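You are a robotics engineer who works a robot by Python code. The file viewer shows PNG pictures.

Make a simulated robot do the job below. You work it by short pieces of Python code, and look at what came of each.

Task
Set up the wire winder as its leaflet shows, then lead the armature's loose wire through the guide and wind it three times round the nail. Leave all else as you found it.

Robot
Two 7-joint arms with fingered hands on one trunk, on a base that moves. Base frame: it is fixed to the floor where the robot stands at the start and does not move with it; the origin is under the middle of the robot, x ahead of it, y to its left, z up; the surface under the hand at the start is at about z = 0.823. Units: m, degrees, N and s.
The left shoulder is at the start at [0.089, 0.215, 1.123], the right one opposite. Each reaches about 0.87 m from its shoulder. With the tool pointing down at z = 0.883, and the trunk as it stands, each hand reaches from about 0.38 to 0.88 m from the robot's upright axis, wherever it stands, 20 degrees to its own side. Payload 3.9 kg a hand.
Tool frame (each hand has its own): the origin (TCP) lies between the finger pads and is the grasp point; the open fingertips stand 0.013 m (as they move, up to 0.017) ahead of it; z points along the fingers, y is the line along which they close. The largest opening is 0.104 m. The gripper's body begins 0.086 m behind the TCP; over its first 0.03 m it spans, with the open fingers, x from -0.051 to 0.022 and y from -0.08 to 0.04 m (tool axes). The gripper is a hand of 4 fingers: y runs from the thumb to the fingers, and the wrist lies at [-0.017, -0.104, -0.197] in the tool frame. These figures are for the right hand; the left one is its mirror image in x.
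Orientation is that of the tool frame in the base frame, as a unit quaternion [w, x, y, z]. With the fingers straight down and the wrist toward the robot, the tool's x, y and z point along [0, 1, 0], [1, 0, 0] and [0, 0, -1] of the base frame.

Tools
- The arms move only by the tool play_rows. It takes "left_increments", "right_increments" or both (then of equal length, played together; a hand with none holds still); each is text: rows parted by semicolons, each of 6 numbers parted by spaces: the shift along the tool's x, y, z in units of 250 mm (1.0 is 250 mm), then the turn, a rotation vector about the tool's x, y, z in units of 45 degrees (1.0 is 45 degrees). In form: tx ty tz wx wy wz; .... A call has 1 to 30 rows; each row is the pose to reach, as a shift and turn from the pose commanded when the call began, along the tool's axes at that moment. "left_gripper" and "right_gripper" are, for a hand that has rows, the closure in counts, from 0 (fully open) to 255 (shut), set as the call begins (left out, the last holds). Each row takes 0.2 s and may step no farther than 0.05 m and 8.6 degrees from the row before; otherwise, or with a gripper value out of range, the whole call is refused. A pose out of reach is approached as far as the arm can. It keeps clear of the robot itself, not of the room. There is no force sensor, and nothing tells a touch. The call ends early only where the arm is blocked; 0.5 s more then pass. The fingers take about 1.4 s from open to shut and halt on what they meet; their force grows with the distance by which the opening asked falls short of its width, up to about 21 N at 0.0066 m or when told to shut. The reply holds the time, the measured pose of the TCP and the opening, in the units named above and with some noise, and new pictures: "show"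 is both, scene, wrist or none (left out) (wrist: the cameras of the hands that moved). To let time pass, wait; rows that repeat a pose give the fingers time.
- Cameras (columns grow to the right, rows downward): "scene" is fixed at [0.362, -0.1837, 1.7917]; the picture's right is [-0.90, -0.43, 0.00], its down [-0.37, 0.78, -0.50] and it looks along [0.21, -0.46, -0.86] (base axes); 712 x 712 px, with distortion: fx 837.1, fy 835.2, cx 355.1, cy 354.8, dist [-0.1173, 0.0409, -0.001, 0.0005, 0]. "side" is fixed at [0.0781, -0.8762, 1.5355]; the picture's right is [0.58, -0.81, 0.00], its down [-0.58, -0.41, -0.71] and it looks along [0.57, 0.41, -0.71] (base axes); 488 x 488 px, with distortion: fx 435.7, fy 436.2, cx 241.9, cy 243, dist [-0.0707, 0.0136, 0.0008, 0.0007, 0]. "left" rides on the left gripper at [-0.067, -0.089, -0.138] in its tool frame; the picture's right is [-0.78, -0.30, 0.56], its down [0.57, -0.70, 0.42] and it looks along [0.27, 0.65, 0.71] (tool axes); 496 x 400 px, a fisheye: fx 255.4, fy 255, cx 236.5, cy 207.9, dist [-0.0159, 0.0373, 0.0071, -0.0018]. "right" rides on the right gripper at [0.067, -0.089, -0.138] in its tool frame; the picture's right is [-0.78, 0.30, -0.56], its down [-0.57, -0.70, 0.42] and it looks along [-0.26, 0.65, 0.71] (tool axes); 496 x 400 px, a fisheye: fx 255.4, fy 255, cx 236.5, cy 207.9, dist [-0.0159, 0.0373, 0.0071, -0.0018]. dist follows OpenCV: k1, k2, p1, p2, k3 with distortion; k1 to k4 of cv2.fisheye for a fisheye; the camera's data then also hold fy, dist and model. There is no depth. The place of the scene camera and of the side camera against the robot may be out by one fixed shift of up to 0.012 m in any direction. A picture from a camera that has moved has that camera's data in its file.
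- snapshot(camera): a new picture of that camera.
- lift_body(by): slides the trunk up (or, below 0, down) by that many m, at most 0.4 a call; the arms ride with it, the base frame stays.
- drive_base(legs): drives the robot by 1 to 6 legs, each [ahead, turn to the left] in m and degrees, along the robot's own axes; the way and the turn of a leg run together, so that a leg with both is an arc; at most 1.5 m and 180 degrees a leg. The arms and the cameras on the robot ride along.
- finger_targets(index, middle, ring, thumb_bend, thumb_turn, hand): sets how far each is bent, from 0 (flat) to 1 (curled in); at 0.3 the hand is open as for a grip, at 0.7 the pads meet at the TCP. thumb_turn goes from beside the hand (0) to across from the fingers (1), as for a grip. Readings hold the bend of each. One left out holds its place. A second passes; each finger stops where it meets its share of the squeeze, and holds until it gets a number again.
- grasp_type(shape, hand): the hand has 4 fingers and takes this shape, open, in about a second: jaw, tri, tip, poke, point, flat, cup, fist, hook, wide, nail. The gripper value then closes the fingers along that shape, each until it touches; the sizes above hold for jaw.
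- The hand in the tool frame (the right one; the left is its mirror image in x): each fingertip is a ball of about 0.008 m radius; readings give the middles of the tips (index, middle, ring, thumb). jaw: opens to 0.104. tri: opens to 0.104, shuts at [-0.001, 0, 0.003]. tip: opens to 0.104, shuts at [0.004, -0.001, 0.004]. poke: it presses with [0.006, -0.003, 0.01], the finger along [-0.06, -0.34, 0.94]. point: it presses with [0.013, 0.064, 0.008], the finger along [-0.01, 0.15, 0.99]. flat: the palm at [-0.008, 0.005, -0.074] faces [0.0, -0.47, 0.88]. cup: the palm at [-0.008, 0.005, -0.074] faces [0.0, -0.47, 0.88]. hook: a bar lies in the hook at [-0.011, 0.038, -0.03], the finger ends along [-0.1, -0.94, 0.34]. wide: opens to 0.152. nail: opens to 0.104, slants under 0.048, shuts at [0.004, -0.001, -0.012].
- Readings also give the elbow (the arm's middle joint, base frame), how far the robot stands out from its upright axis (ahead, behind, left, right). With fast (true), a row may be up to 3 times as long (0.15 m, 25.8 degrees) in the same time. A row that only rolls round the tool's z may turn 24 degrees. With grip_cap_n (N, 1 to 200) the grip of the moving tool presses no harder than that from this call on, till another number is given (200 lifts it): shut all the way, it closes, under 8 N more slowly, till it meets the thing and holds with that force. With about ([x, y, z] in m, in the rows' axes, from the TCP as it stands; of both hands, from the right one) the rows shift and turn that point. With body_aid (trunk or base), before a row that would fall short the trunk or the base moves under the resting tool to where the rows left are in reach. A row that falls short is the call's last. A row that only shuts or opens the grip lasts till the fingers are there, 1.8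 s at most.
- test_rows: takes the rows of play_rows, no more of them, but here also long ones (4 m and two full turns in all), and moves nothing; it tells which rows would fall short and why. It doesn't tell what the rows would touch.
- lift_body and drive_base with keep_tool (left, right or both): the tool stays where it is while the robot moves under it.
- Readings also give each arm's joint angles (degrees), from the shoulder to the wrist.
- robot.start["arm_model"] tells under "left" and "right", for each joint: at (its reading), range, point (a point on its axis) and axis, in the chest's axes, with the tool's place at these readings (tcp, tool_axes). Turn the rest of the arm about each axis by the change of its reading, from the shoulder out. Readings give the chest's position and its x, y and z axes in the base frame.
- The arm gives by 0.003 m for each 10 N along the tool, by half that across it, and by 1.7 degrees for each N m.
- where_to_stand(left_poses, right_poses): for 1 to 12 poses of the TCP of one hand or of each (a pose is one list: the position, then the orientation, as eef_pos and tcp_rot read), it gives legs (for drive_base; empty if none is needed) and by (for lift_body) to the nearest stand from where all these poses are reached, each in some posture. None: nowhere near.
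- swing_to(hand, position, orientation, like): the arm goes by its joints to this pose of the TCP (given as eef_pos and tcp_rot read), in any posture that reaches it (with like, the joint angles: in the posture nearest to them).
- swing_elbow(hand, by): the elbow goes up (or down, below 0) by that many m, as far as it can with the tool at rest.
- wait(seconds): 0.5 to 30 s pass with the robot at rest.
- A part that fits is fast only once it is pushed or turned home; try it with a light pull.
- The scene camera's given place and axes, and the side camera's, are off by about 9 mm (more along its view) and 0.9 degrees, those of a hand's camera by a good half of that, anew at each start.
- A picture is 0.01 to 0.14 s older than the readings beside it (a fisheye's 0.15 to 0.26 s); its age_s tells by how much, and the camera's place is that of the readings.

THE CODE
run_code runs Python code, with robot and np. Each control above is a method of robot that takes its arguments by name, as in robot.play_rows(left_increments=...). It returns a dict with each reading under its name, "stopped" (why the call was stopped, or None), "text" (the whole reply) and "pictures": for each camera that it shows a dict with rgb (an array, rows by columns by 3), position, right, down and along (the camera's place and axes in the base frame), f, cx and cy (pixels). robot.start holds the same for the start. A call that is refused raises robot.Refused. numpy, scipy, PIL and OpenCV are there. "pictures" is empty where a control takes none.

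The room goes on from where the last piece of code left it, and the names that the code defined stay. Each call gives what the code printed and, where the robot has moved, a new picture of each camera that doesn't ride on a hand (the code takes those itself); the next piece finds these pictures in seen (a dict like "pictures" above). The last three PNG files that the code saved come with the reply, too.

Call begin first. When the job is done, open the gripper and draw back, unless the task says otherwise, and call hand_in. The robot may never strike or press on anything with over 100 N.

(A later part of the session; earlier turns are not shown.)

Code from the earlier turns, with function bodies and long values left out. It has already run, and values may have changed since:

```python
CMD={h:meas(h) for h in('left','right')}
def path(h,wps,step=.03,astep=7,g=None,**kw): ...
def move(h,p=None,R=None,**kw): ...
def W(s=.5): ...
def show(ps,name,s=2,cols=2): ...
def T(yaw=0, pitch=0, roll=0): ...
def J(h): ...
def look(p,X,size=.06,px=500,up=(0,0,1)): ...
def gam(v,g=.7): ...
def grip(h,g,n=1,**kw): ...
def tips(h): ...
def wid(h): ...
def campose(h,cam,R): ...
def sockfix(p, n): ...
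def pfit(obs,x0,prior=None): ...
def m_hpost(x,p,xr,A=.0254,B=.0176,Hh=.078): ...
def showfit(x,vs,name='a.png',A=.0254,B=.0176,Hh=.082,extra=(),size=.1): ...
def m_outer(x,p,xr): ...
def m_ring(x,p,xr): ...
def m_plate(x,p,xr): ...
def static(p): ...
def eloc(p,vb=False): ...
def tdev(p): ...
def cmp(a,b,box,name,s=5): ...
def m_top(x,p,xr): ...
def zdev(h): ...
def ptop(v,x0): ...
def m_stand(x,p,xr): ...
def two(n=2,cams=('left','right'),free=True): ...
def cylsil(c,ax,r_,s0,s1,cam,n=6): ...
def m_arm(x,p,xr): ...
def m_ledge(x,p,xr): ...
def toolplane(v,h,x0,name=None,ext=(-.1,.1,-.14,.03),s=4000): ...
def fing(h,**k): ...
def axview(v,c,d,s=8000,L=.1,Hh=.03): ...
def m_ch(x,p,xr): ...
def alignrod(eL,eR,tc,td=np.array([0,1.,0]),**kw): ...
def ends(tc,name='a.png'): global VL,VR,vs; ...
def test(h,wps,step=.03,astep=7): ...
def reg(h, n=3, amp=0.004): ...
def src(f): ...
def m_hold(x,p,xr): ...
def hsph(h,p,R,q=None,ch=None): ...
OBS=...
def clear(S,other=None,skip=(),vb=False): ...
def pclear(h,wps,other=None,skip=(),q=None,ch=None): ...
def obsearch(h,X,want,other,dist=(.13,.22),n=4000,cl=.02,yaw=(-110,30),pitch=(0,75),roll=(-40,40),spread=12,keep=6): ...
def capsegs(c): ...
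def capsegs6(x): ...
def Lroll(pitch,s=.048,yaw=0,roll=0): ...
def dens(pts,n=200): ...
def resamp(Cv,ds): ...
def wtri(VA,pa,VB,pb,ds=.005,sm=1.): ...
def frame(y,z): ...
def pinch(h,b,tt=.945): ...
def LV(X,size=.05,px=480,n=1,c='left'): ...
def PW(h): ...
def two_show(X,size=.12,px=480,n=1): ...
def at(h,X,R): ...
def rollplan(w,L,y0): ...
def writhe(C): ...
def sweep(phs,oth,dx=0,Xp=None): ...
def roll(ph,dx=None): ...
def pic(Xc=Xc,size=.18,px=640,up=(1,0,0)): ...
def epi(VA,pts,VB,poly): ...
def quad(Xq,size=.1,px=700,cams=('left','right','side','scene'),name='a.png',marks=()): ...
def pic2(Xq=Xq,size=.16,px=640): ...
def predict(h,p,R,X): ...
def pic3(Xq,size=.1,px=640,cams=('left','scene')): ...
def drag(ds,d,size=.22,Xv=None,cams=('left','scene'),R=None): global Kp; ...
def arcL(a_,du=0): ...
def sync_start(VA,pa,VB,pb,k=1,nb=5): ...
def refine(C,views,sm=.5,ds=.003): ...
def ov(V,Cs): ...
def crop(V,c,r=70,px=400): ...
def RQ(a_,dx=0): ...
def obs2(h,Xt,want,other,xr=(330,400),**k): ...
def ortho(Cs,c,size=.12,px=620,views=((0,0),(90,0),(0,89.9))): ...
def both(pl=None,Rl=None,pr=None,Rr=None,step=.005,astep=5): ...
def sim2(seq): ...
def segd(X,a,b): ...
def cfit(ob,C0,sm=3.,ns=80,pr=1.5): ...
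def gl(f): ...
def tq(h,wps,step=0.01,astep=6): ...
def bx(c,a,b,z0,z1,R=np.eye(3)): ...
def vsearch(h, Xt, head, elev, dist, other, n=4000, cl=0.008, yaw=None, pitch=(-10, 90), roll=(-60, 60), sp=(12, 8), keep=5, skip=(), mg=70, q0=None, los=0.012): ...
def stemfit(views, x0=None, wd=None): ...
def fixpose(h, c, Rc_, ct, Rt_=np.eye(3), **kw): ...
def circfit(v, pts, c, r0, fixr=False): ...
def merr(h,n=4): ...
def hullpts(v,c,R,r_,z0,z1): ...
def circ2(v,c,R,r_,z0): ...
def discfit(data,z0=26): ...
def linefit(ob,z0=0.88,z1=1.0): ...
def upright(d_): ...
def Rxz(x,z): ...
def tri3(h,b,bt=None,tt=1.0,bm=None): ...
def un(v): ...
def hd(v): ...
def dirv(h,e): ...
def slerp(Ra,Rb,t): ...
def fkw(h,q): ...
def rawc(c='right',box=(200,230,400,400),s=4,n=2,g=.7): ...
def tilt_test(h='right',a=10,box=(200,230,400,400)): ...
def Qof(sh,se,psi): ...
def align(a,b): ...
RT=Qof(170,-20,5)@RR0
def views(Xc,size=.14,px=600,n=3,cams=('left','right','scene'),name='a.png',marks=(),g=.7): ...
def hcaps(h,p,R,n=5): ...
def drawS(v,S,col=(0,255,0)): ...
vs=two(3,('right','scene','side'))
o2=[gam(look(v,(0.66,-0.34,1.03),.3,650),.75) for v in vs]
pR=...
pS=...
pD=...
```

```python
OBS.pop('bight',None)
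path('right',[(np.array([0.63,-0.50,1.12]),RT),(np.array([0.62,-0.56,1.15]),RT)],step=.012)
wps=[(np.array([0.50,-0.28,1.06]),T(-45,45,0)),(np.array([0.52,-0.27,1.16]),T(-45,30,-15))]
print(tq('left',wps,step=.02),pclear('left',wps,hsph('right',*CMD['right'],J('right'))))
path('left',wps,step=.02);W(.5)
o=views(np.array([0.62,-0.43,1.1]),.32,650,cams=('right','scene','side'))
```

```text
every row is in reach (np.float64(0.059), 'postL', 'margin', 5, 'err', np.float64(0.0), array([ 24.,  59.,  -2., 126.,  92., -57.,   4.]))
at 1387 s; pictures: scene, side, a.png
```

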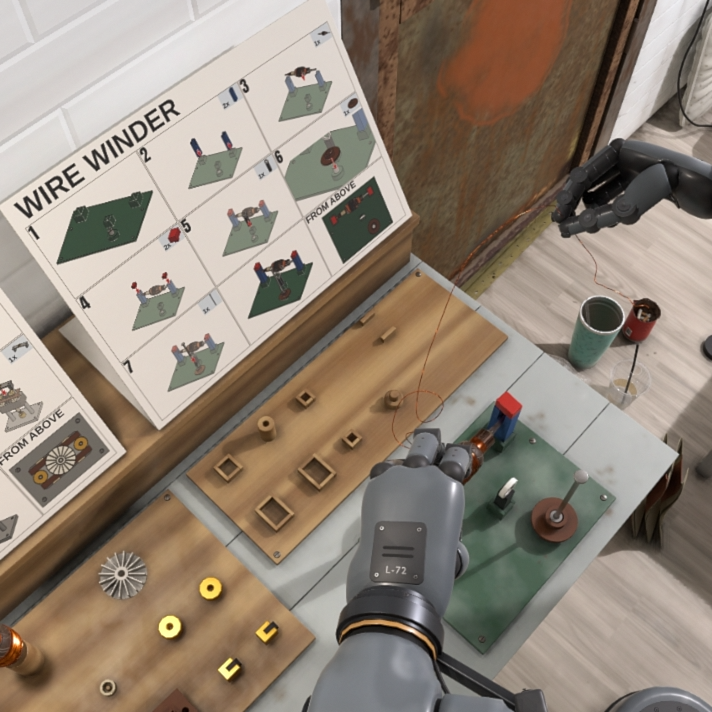

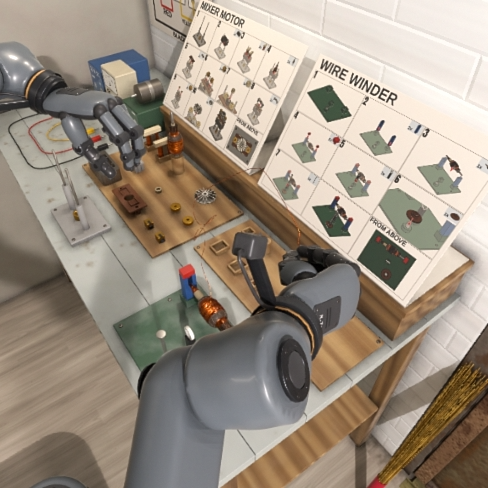

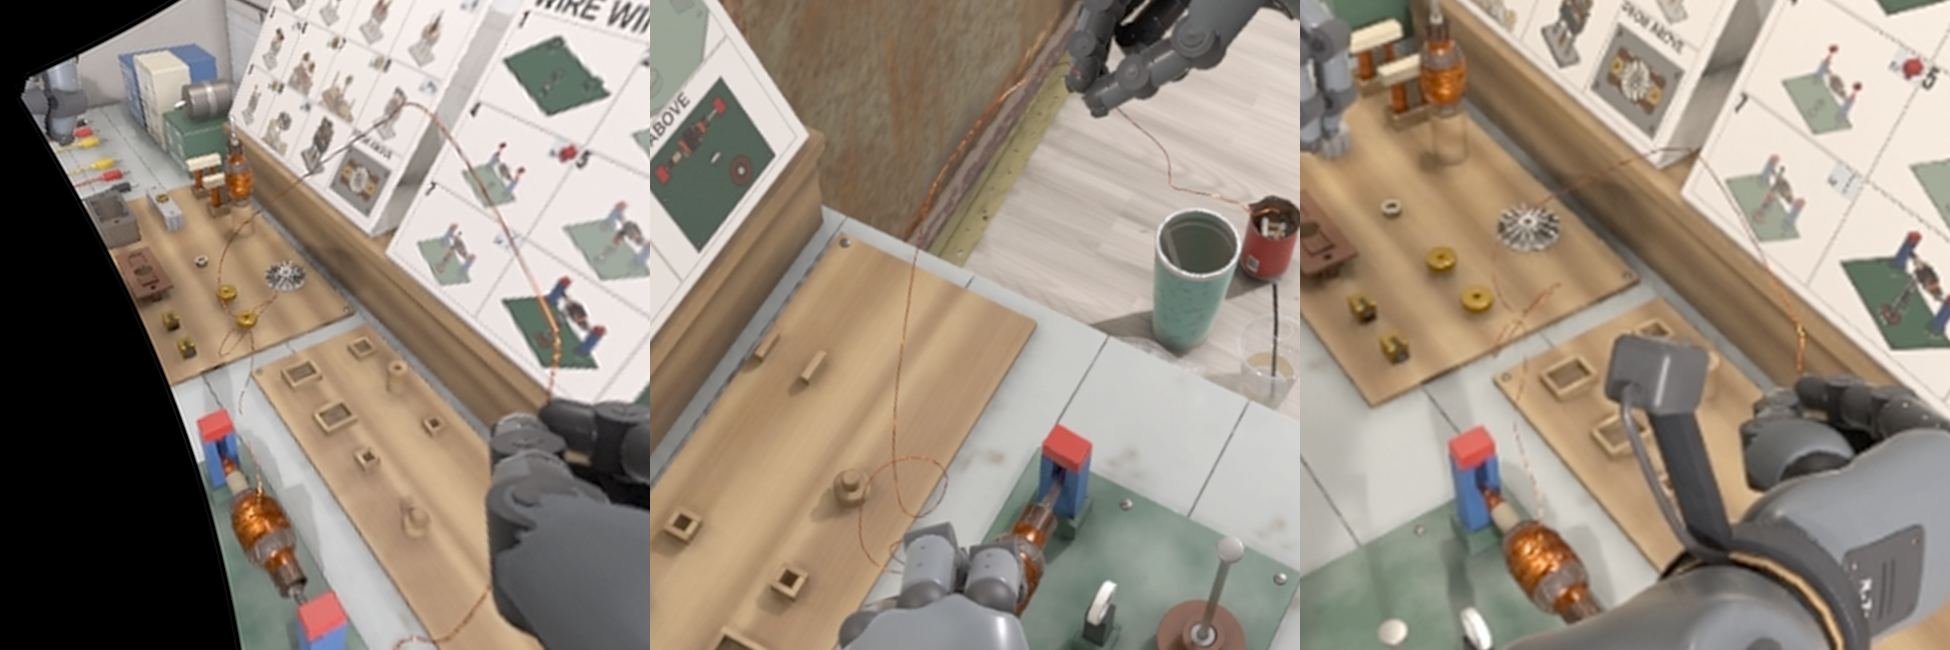

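```python
pR=[(552,395),(557,350),(552,325),(520,250),(480,185),(445,135),(425,110),(405,104),(380,122),(340,152),(300,183),(260,212),(232,240),(219,270),(222,300)]
pS=[(420,68),(392,72),(365,85),(335,115),(300,165),(275,205),(265,250),(258,310),(250,370),(244,430),(244,470),(252,502)]
pD=[(500,378),(503,340),(495,310),(470,270),(435,205),(405,165),(385,150),(355,150),(310,168),(265,190),(225,215),(200,245),(195,285)]
r=epi(o[1],pS,o[2],pD);print();r2=epi(o[1],pS,o[0],pR)
```

```text
(420, 68) [((504, 348), [0.6291, -0.5434, 1.171]), ((367, 148), [0.6027, -0.4833, 1.2447])]
(392, 72) [((461, 254), [0.6295, -0.5124, 1.1986]), ((390, 153), [0.6152, -0.482, 1.2366])]
(365, 85) []
(335, 115) [((449, 231), [0.6455, -0.4864, 1.1857]), ((399, 159), [0.6337, -0.4645, 1.2153])]
(300, 165) [((503, 340), [0.673, -0.5001, 1.1157]), ((371, 148), [0.6379, -0.4399, 1.2046])]
(275, 205) [((502, 367), [0.6839, -0.4917, 1.0843]), ((355, 150), [0.6415, -0.4233, 1.1921])]
(265, 250) [((329, 159), [0.6381, -0.4077, 1.1791])]
(258, 310) [((295, 175), [0.6313, -0.3885, 1.1607])]
(250, 370) [((263, 191), [0.625, -0.3691, 1.1417])]
(244, 430) [((233, 209), [0.6181, -0.3502, 1.1214])]
(244, 470) [((214, 225), [0.6123, -0.3392, 1.1059])]
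(252, 502) [((199, 247), [0.6053, -0.3332, 1.0901])]

(420, 68) [((557, 353), [0.6294, -0.544, 1.1702]), ((417, 106), [0.6083, -0.4962, 1.2289])]
(392, 72) [((535, 280), [0.6359, -0.5259, 1.1818]), ((487, 195), [0.6275, -0.5081, 1.204])]
(365, 85) [((528, 264), [0.6448, -0.5152, 1.1781]), ((497, 211), [0.6389, -0.5035, 1.1932])]
(335, 115) [((557, 355), [0.6657, -0.524, 1.1346]), ((416, 105), [0.634, -0.465, 1.2147])]
(300, 165) [((384, 118), [0.6389, -0.4416, 1.2021])]
(275, 205) [((366, 134), [0.6425, -0.425, 1.1894])]
(265, 250) [((338, 153), [0.6392, -0.4095, 1.176])]
(258, 310) [((305, 179), [0.6326, -0.3904, 1.1572])]
(250, 370) [((277, 200), [0.6261, -0.3706, 1.1387])]
(244, 430) [((251, 219), [0.6188, -0.3511, 1.1195])]
(244, 470) [((235, 236), [0.6127, -0.3396, 1.1047])]
(252, 502) [((223, 256), [0.6056, -0.3335, 1.0893])]
at 1387 s; pictures: none, as the robot has not moved
```

```python
Xg=np.array([0.6305,-0.3845,1.154]);d=un([0.24,-0.70,0.68])
RG=Rxz(-d,un([0.35,-.62,-.70]));pG=Xg-RG@np.array([0,0,.003])
SR=hsph('right',*CMD['right'],J('right'))
wps=[(pG-0.07*RG[:,2],RG),(pG-0.025*RG[:,2],RG)]
print(tq('left',wps,step=.02),pclear('left',wps+[(pG,RG)],SR))
path('left',wps,step=.02);W(.5)
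o=quad(Xg,.1,600,cams=('left','right','side'),marks=[Xg,Xg+.02*d,Xg-.02*d]);print(J('left'))
```

```text
every row is in reach (np.float64(0.134), 'other', 'margin', 15, 'err', np.float64(0.0), array([ 54.,  43., -41., 115.,  29., -76., 104.]))
[46.4, 28.0, -27.0, 115.1, 21.3, -85.7, 89.6]
at 1391 s; pictures: scene, side, a.png
```

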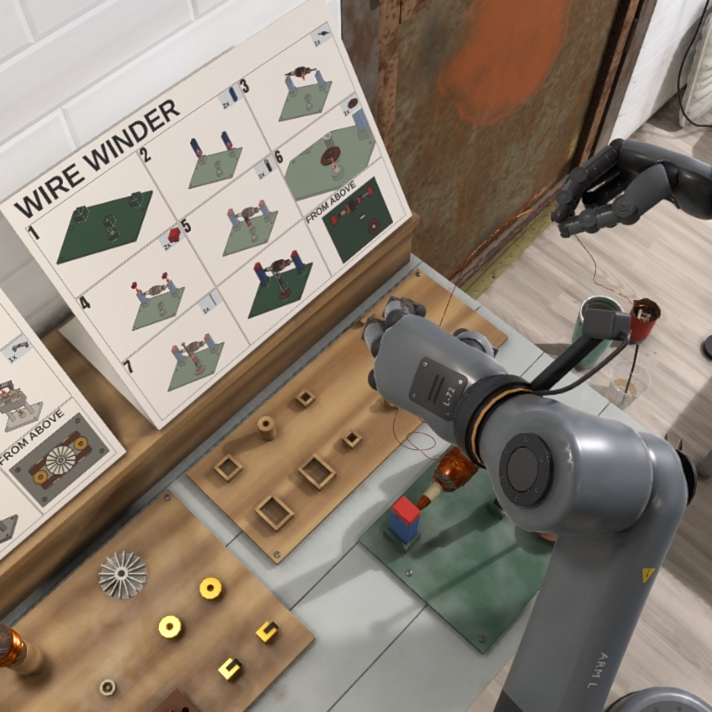

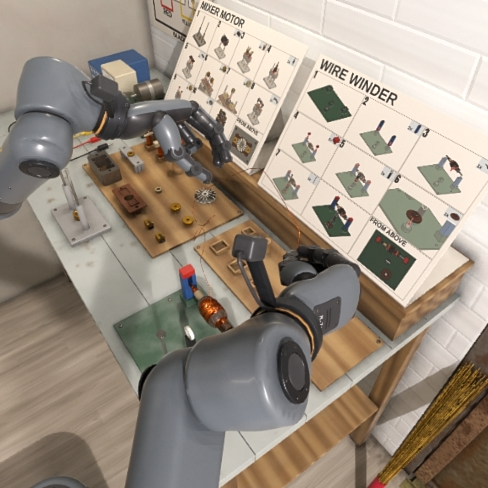

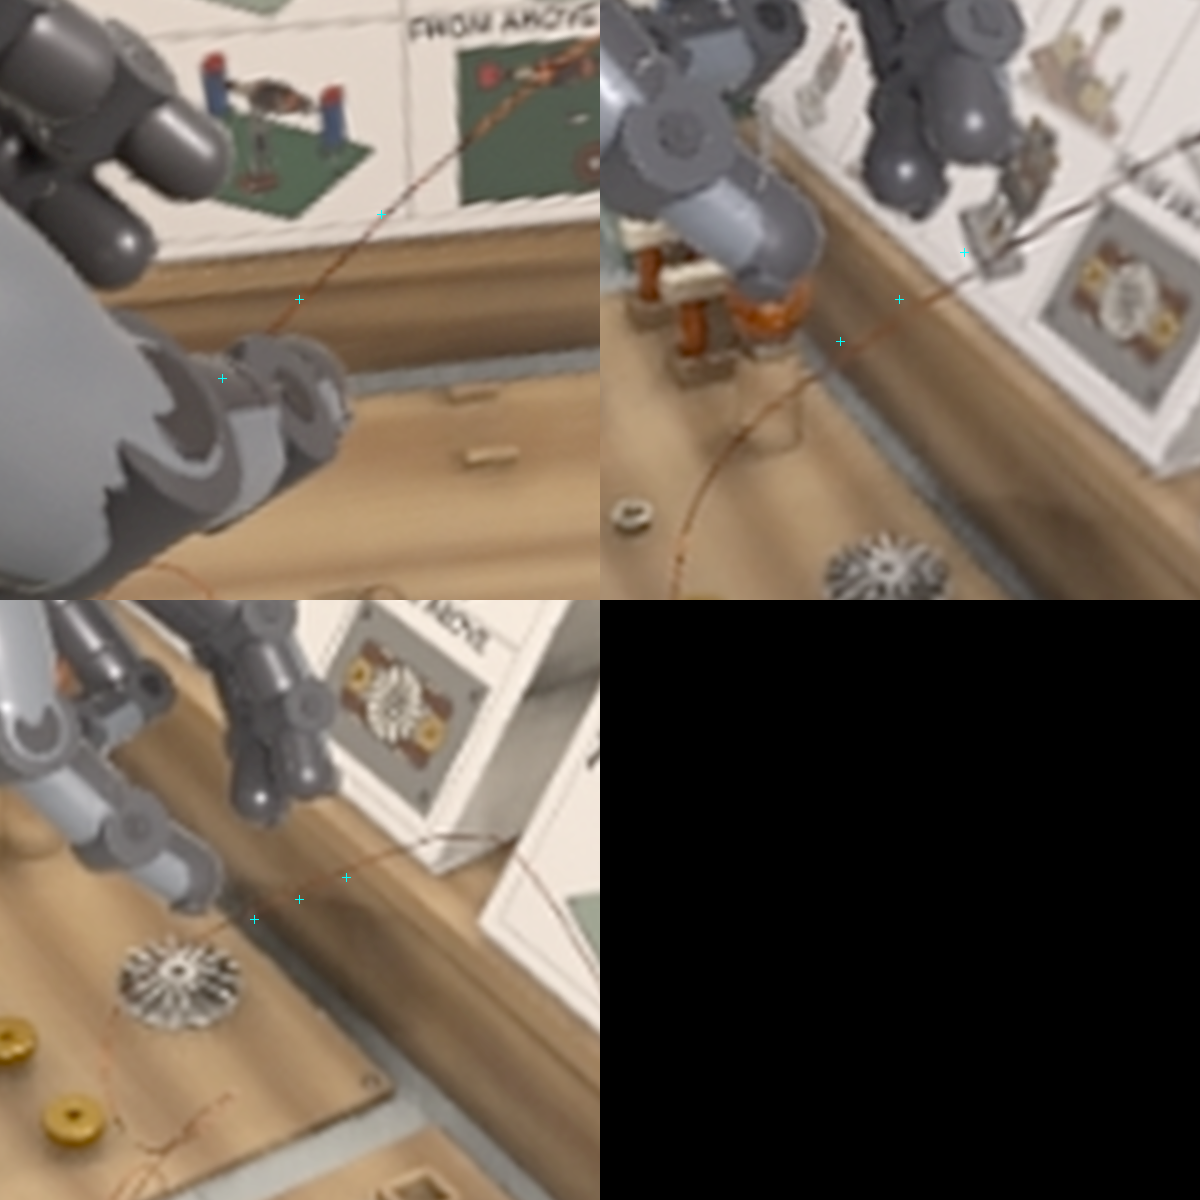

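```python
def gv(h,X,size=.06,px=500,others=('side',)):
    vs=two(2,(h,)+tuple(others));return [gam(look(v,X,size*(1 if i==0 else 1.5),px),.6) for i,v in enumerate(vs)]
move('left',pG,RG,step=.008)
tri3('left',.68);a1=gv('left',Xg,others=('right',))
tri3('left',.70);a2=gv('left',Xg,others=('right',))
show(a1+a2,'a.png',1,4)
```

```text
tri3 0.68 [[-7.4, 11.2, 3.9], [11.4, 12.1, 3.2], [0.3, -11.5, 2.5]] [0.67, 0.68, 0.95, 0.68, 1.0]
tri3 0.7 [[-7.4, 8.4, 3.9], [10.9, 8.2, 3.6], [0.0, -9.4, 3.5]] [0.69, 0.7, 0.95, 0.71, 1.0]
at 1394 s; pictures: scene, side, a.png
```

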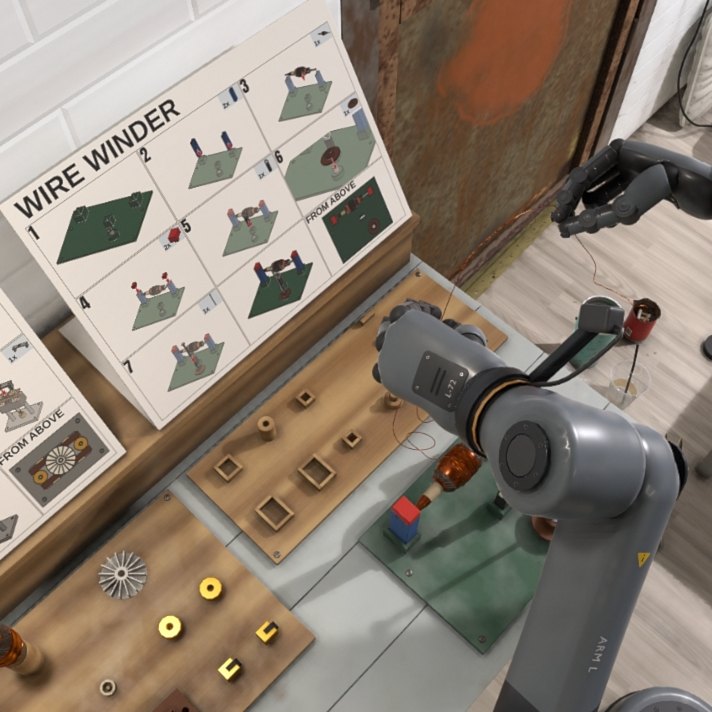

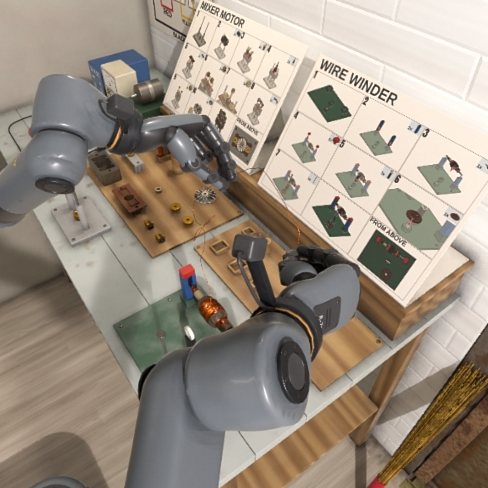

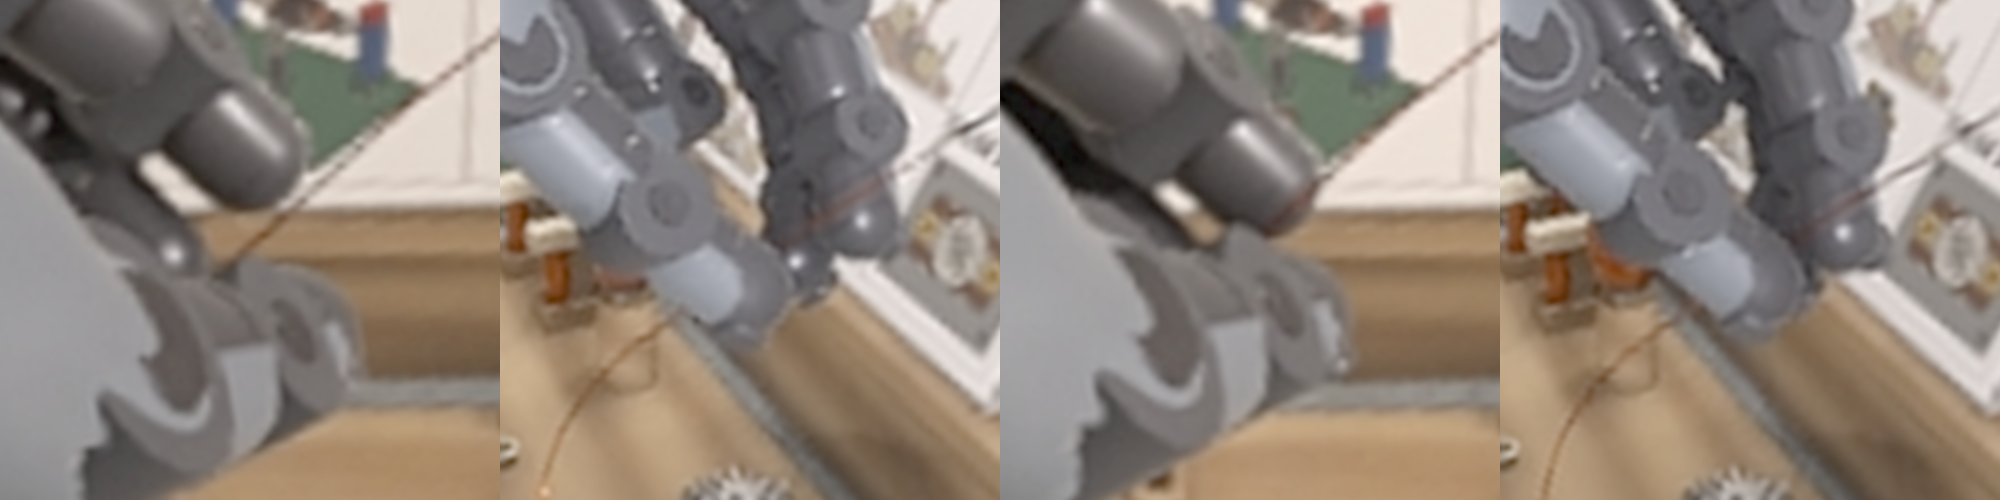

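```python
tri3('left',.68)
move('left',pG-0.0012*RG[:,2],RG,step=.005)
ims=[]
for b in(.70,.712,.724):
    tri3('left',b);ims+=gv('left',Xg,others=('right',))
show(ims[::2]+ims[1::2],'a.png',1,3)
```

```text
tri3 0.68 [[-8.5, 11.0, 4.2], [11.3, 10.6, 4.0], [-0.1, -10.7, 2.5]] [0.68, 0.68, 0.95, 0.69, 1.0]
tri3 0.7 [[-7.7, 7.9, 4.2], [10.6, 8.3, 3.6], [0.5, -9.0, 2.6]] [0.7, 0.7, 0.95, 0.7, 1.0]
tri3 0.712 [[-6.5, 6.4, 3.1], [11.0, 5.2, 2.8], [-0.1, -8.1, 2.3]] [0.71, 0.71, 0.95, 0.71, 1.0]
tri3 0.724 [[-6.5, 5.3, 1.1], [12.0, 3.9, 0.2], [-1.7, -7.5, 2.0]] [0.72, 0.72, 0.95, 0.71, 1.0]
at 1398 s; pictures: scene, side, a.png
```

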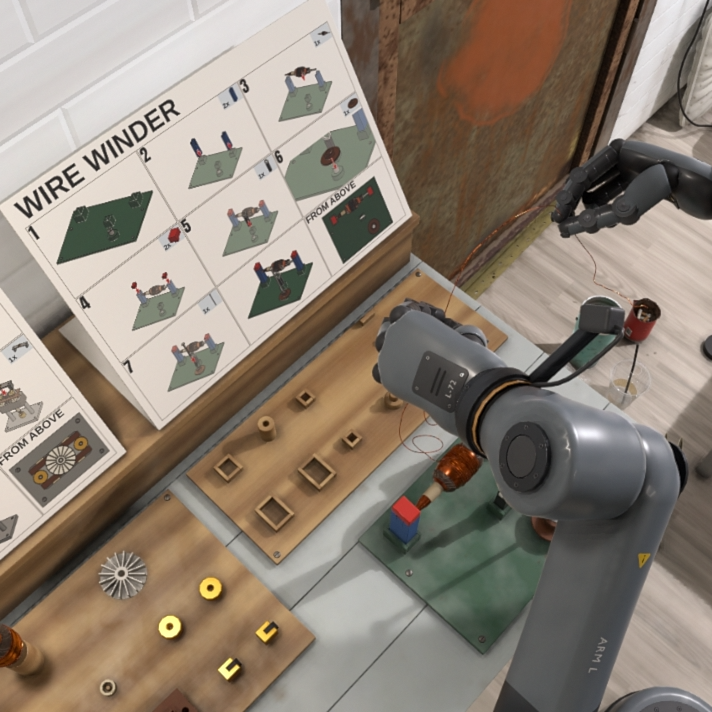

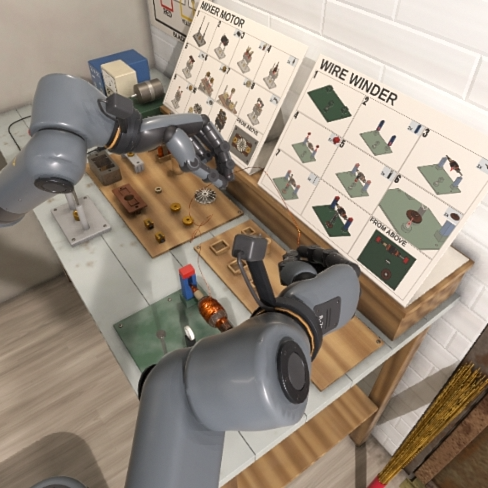

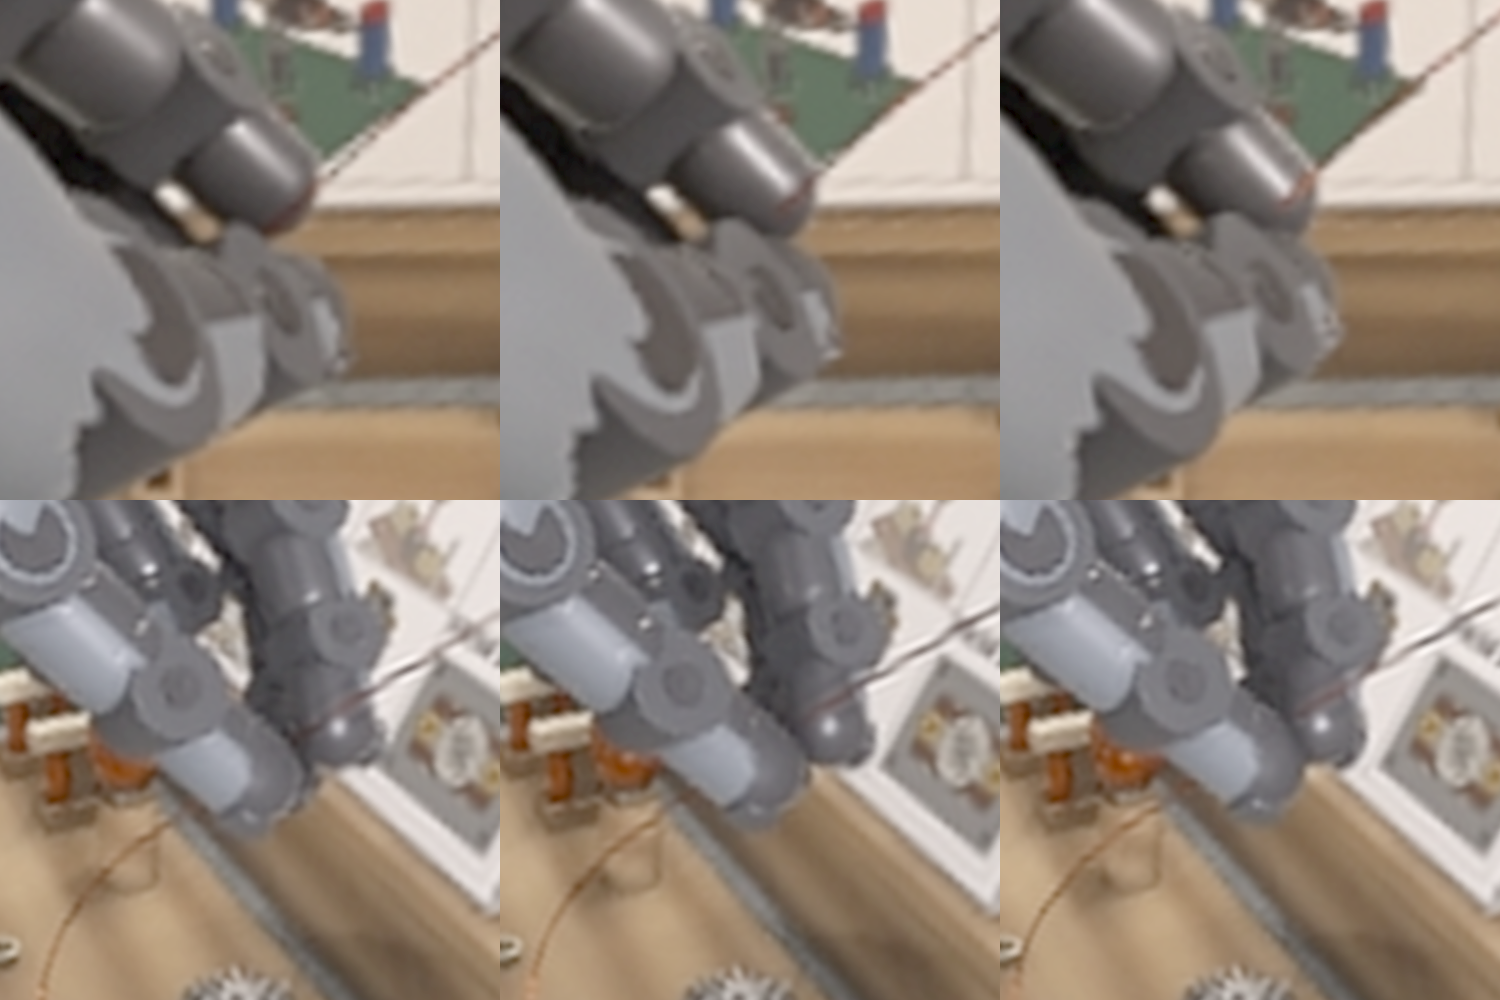

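```python
tilt_test('left',8,(200,130,400,300))
```

```text
at 1404 s; pictures: scene, side, a.png
```

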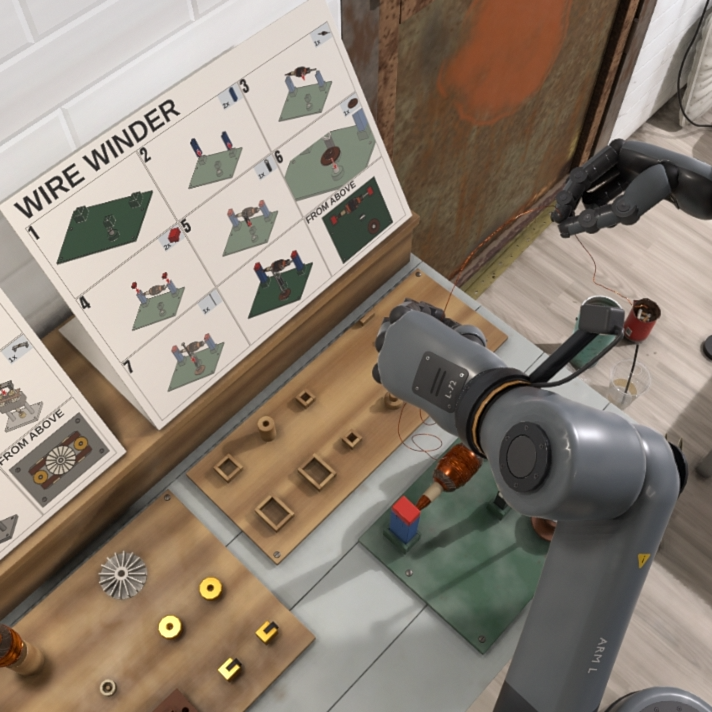

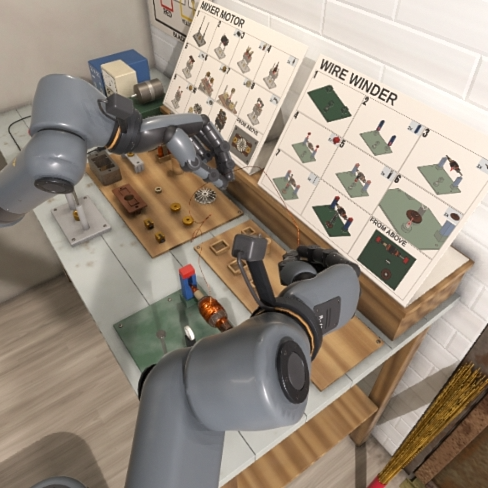

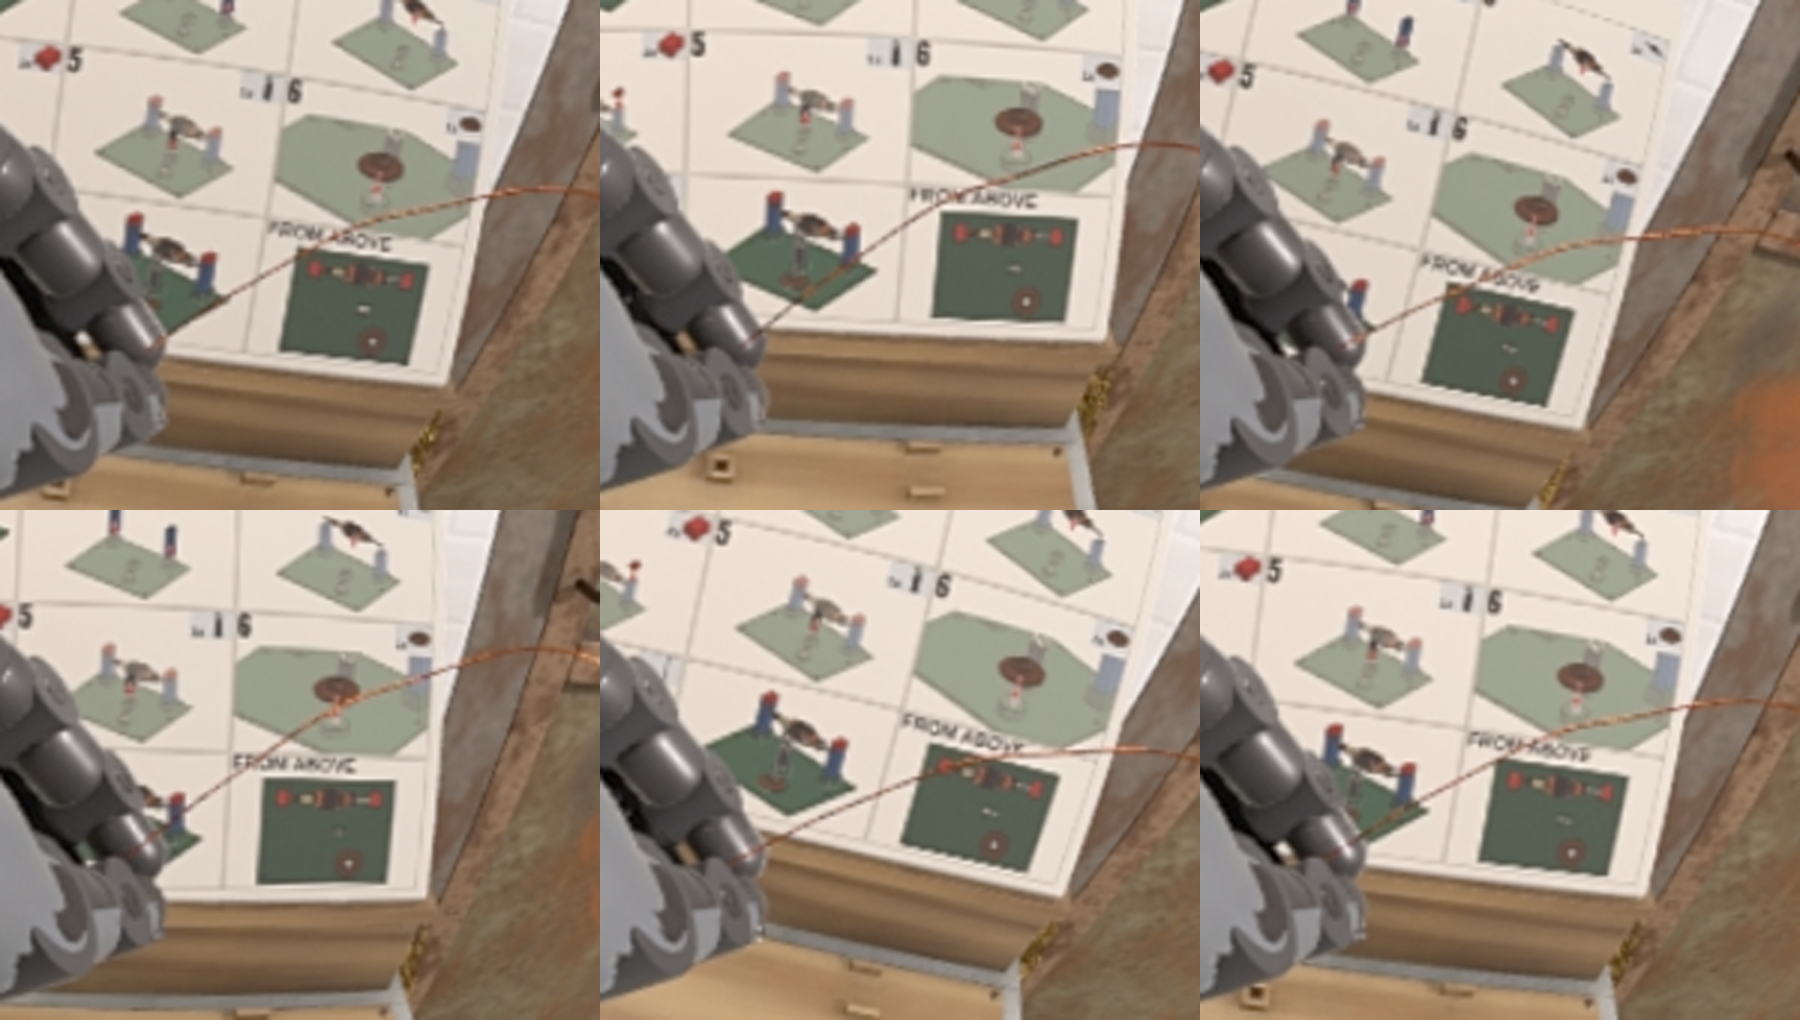

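```python
tri3('left',.68);W(.5)
move('left',pG-0.0034*RG[:,2],RG,step=.005)
ims=[]
for b in(.70,.712,.724):
    tri3('left',b);ims+=gv('left',Xg,others=('right',))
show(ims[::2]+ims[1::2],'b.png',1,3)
```

```text
tri3 0.68 [[-7.6, 9.5, 4.0], [11.7, 10.2, 4.3], [-0.1, -10.8, 1.9]] [0.68, 0.68, 0.95, 0.67, 1.0]
tri3 0.7 [[-7.3, 7.9, 4.1], [11.6, 8.3, 4.0], [0.5, -9.1, 3.1]] [0.7, 0.7, 0.95, 0.7, 1.0]
tri3 0.712 [[-7.2, 6.0, 3.0], [9.5, 5.5, 2.1], [-0.1, -8.6, 2.5]] [0.71, 0.71, 0.95, 0.71, 1.0]
tri3 0.724 [[-6.9, 3.7, 1.5], [11.2, 4.5, 1.1], [-0.2, -7.3, 2.6]] [0.72, 0.72, 0.95, 0.71, 1.0]
at 1409 s; pictures: scene, side, b.png
```

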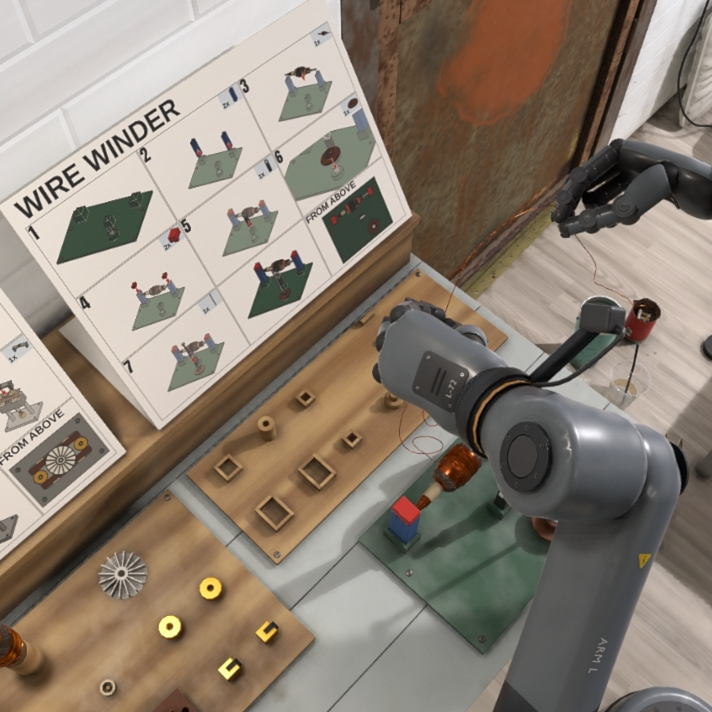

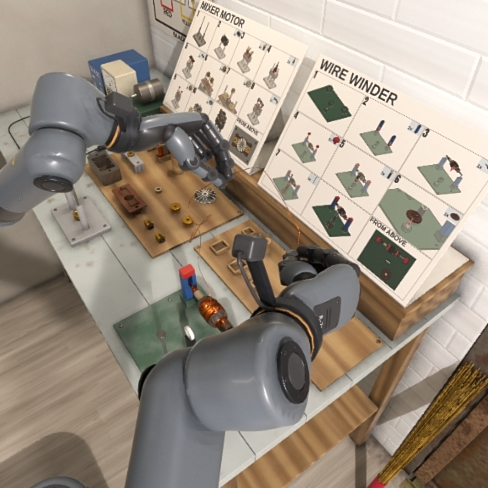

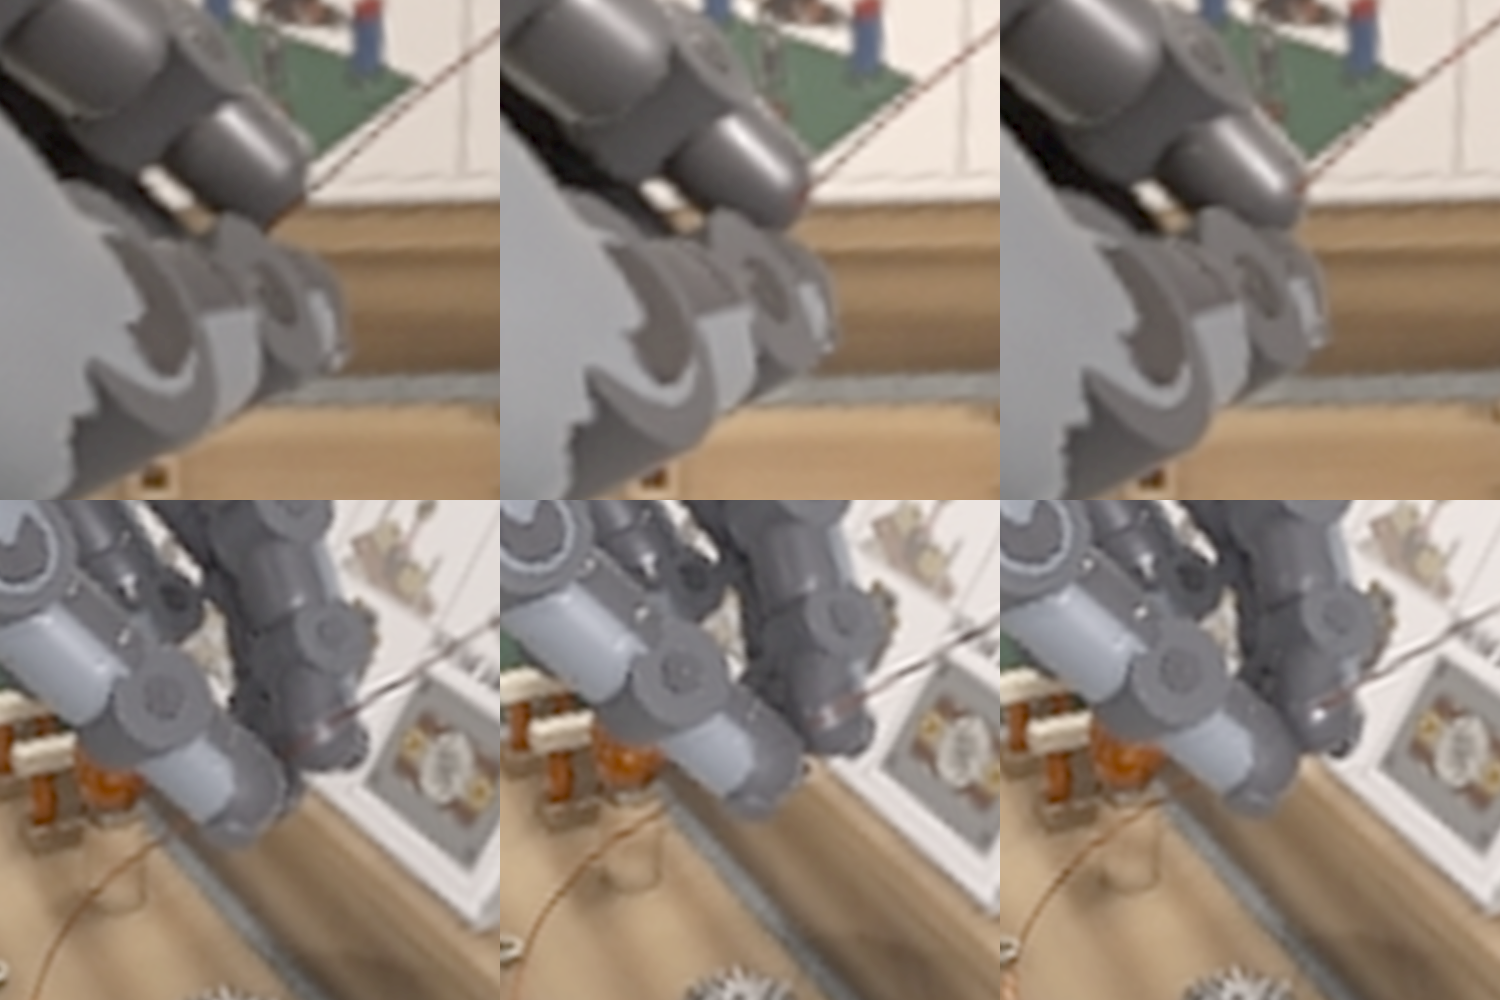

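```python
tilt_test('left',7,(200,130,400,300))
```

```text
at 1416 s; pictures: scene, side, a.png
```

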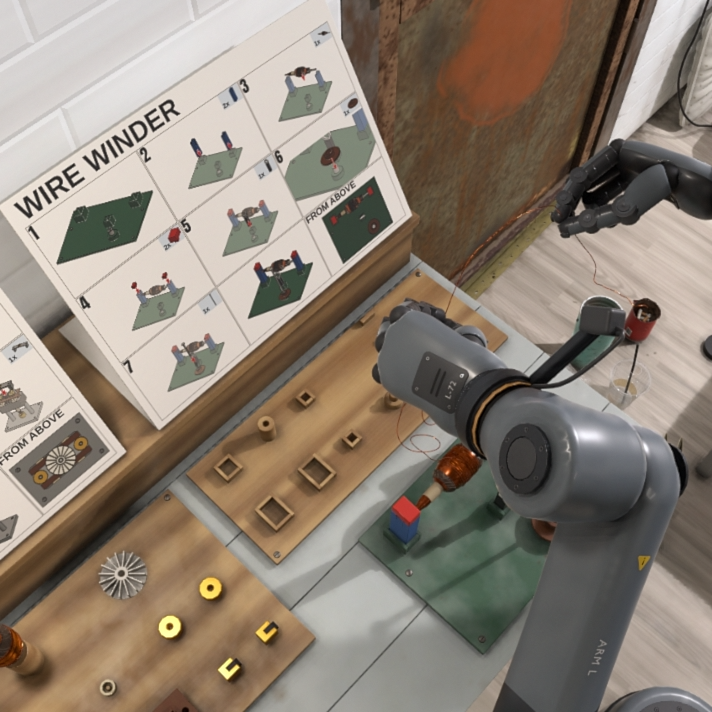

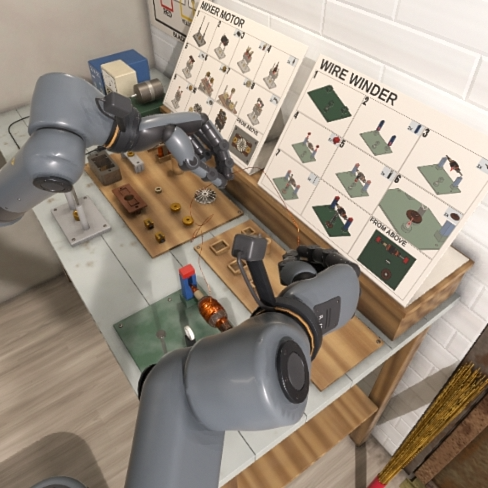

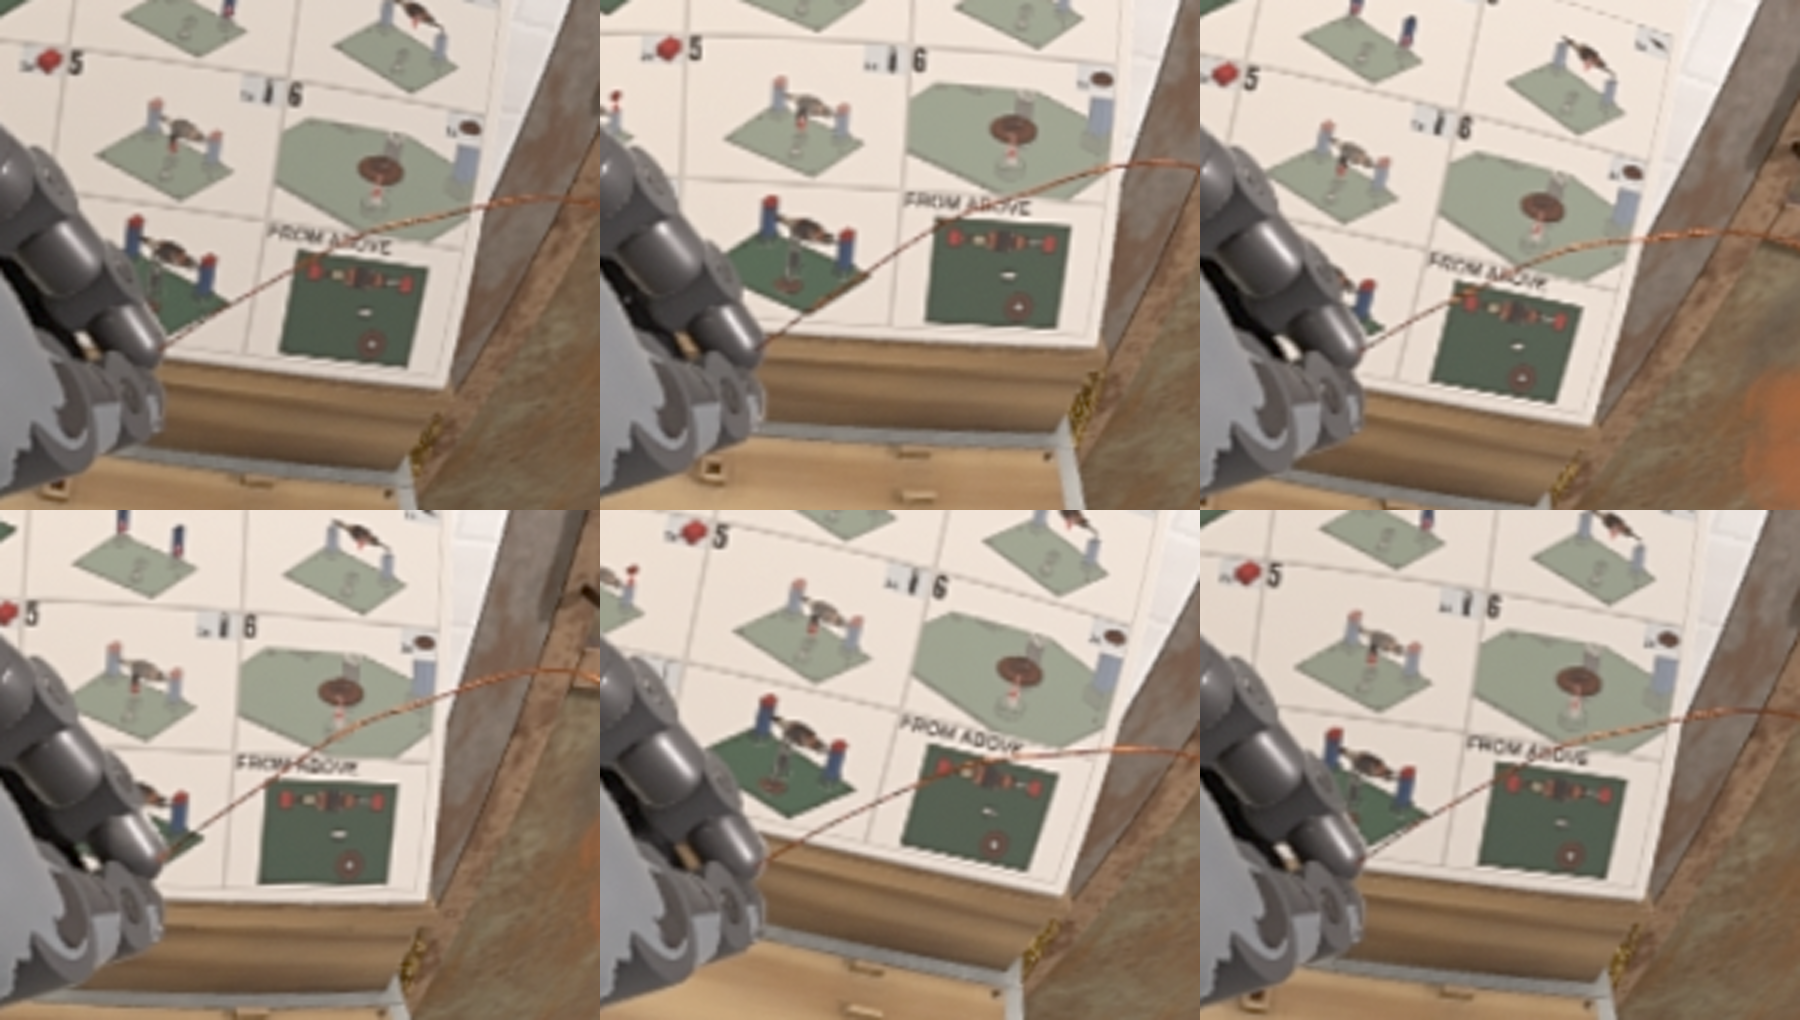

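```python
tri3('right',.70);W(.5);tri3('right',.58);W(1)
o=views(np.array([0.60,-0.52,1.15]),.32,650,cams=('left','right','scene'))
```

```text
tri3 0.7 [[6.5, 7.5, 3.3], [-10.6, 7.7, 3.7], [0.4, -9.6, 3.1]] [0.7, 0.7, 0.95, 0.7, 1.0]
tri3 0.58 [[9.3, 25.0, 3.8], [-11.0, 24.7, 4.1], [0.1, -24.6, 2.9]] [0.58, 0.57, 0.95, 0.58, 1.0]
at 1420 s; pictures: scene, side, a.png
```

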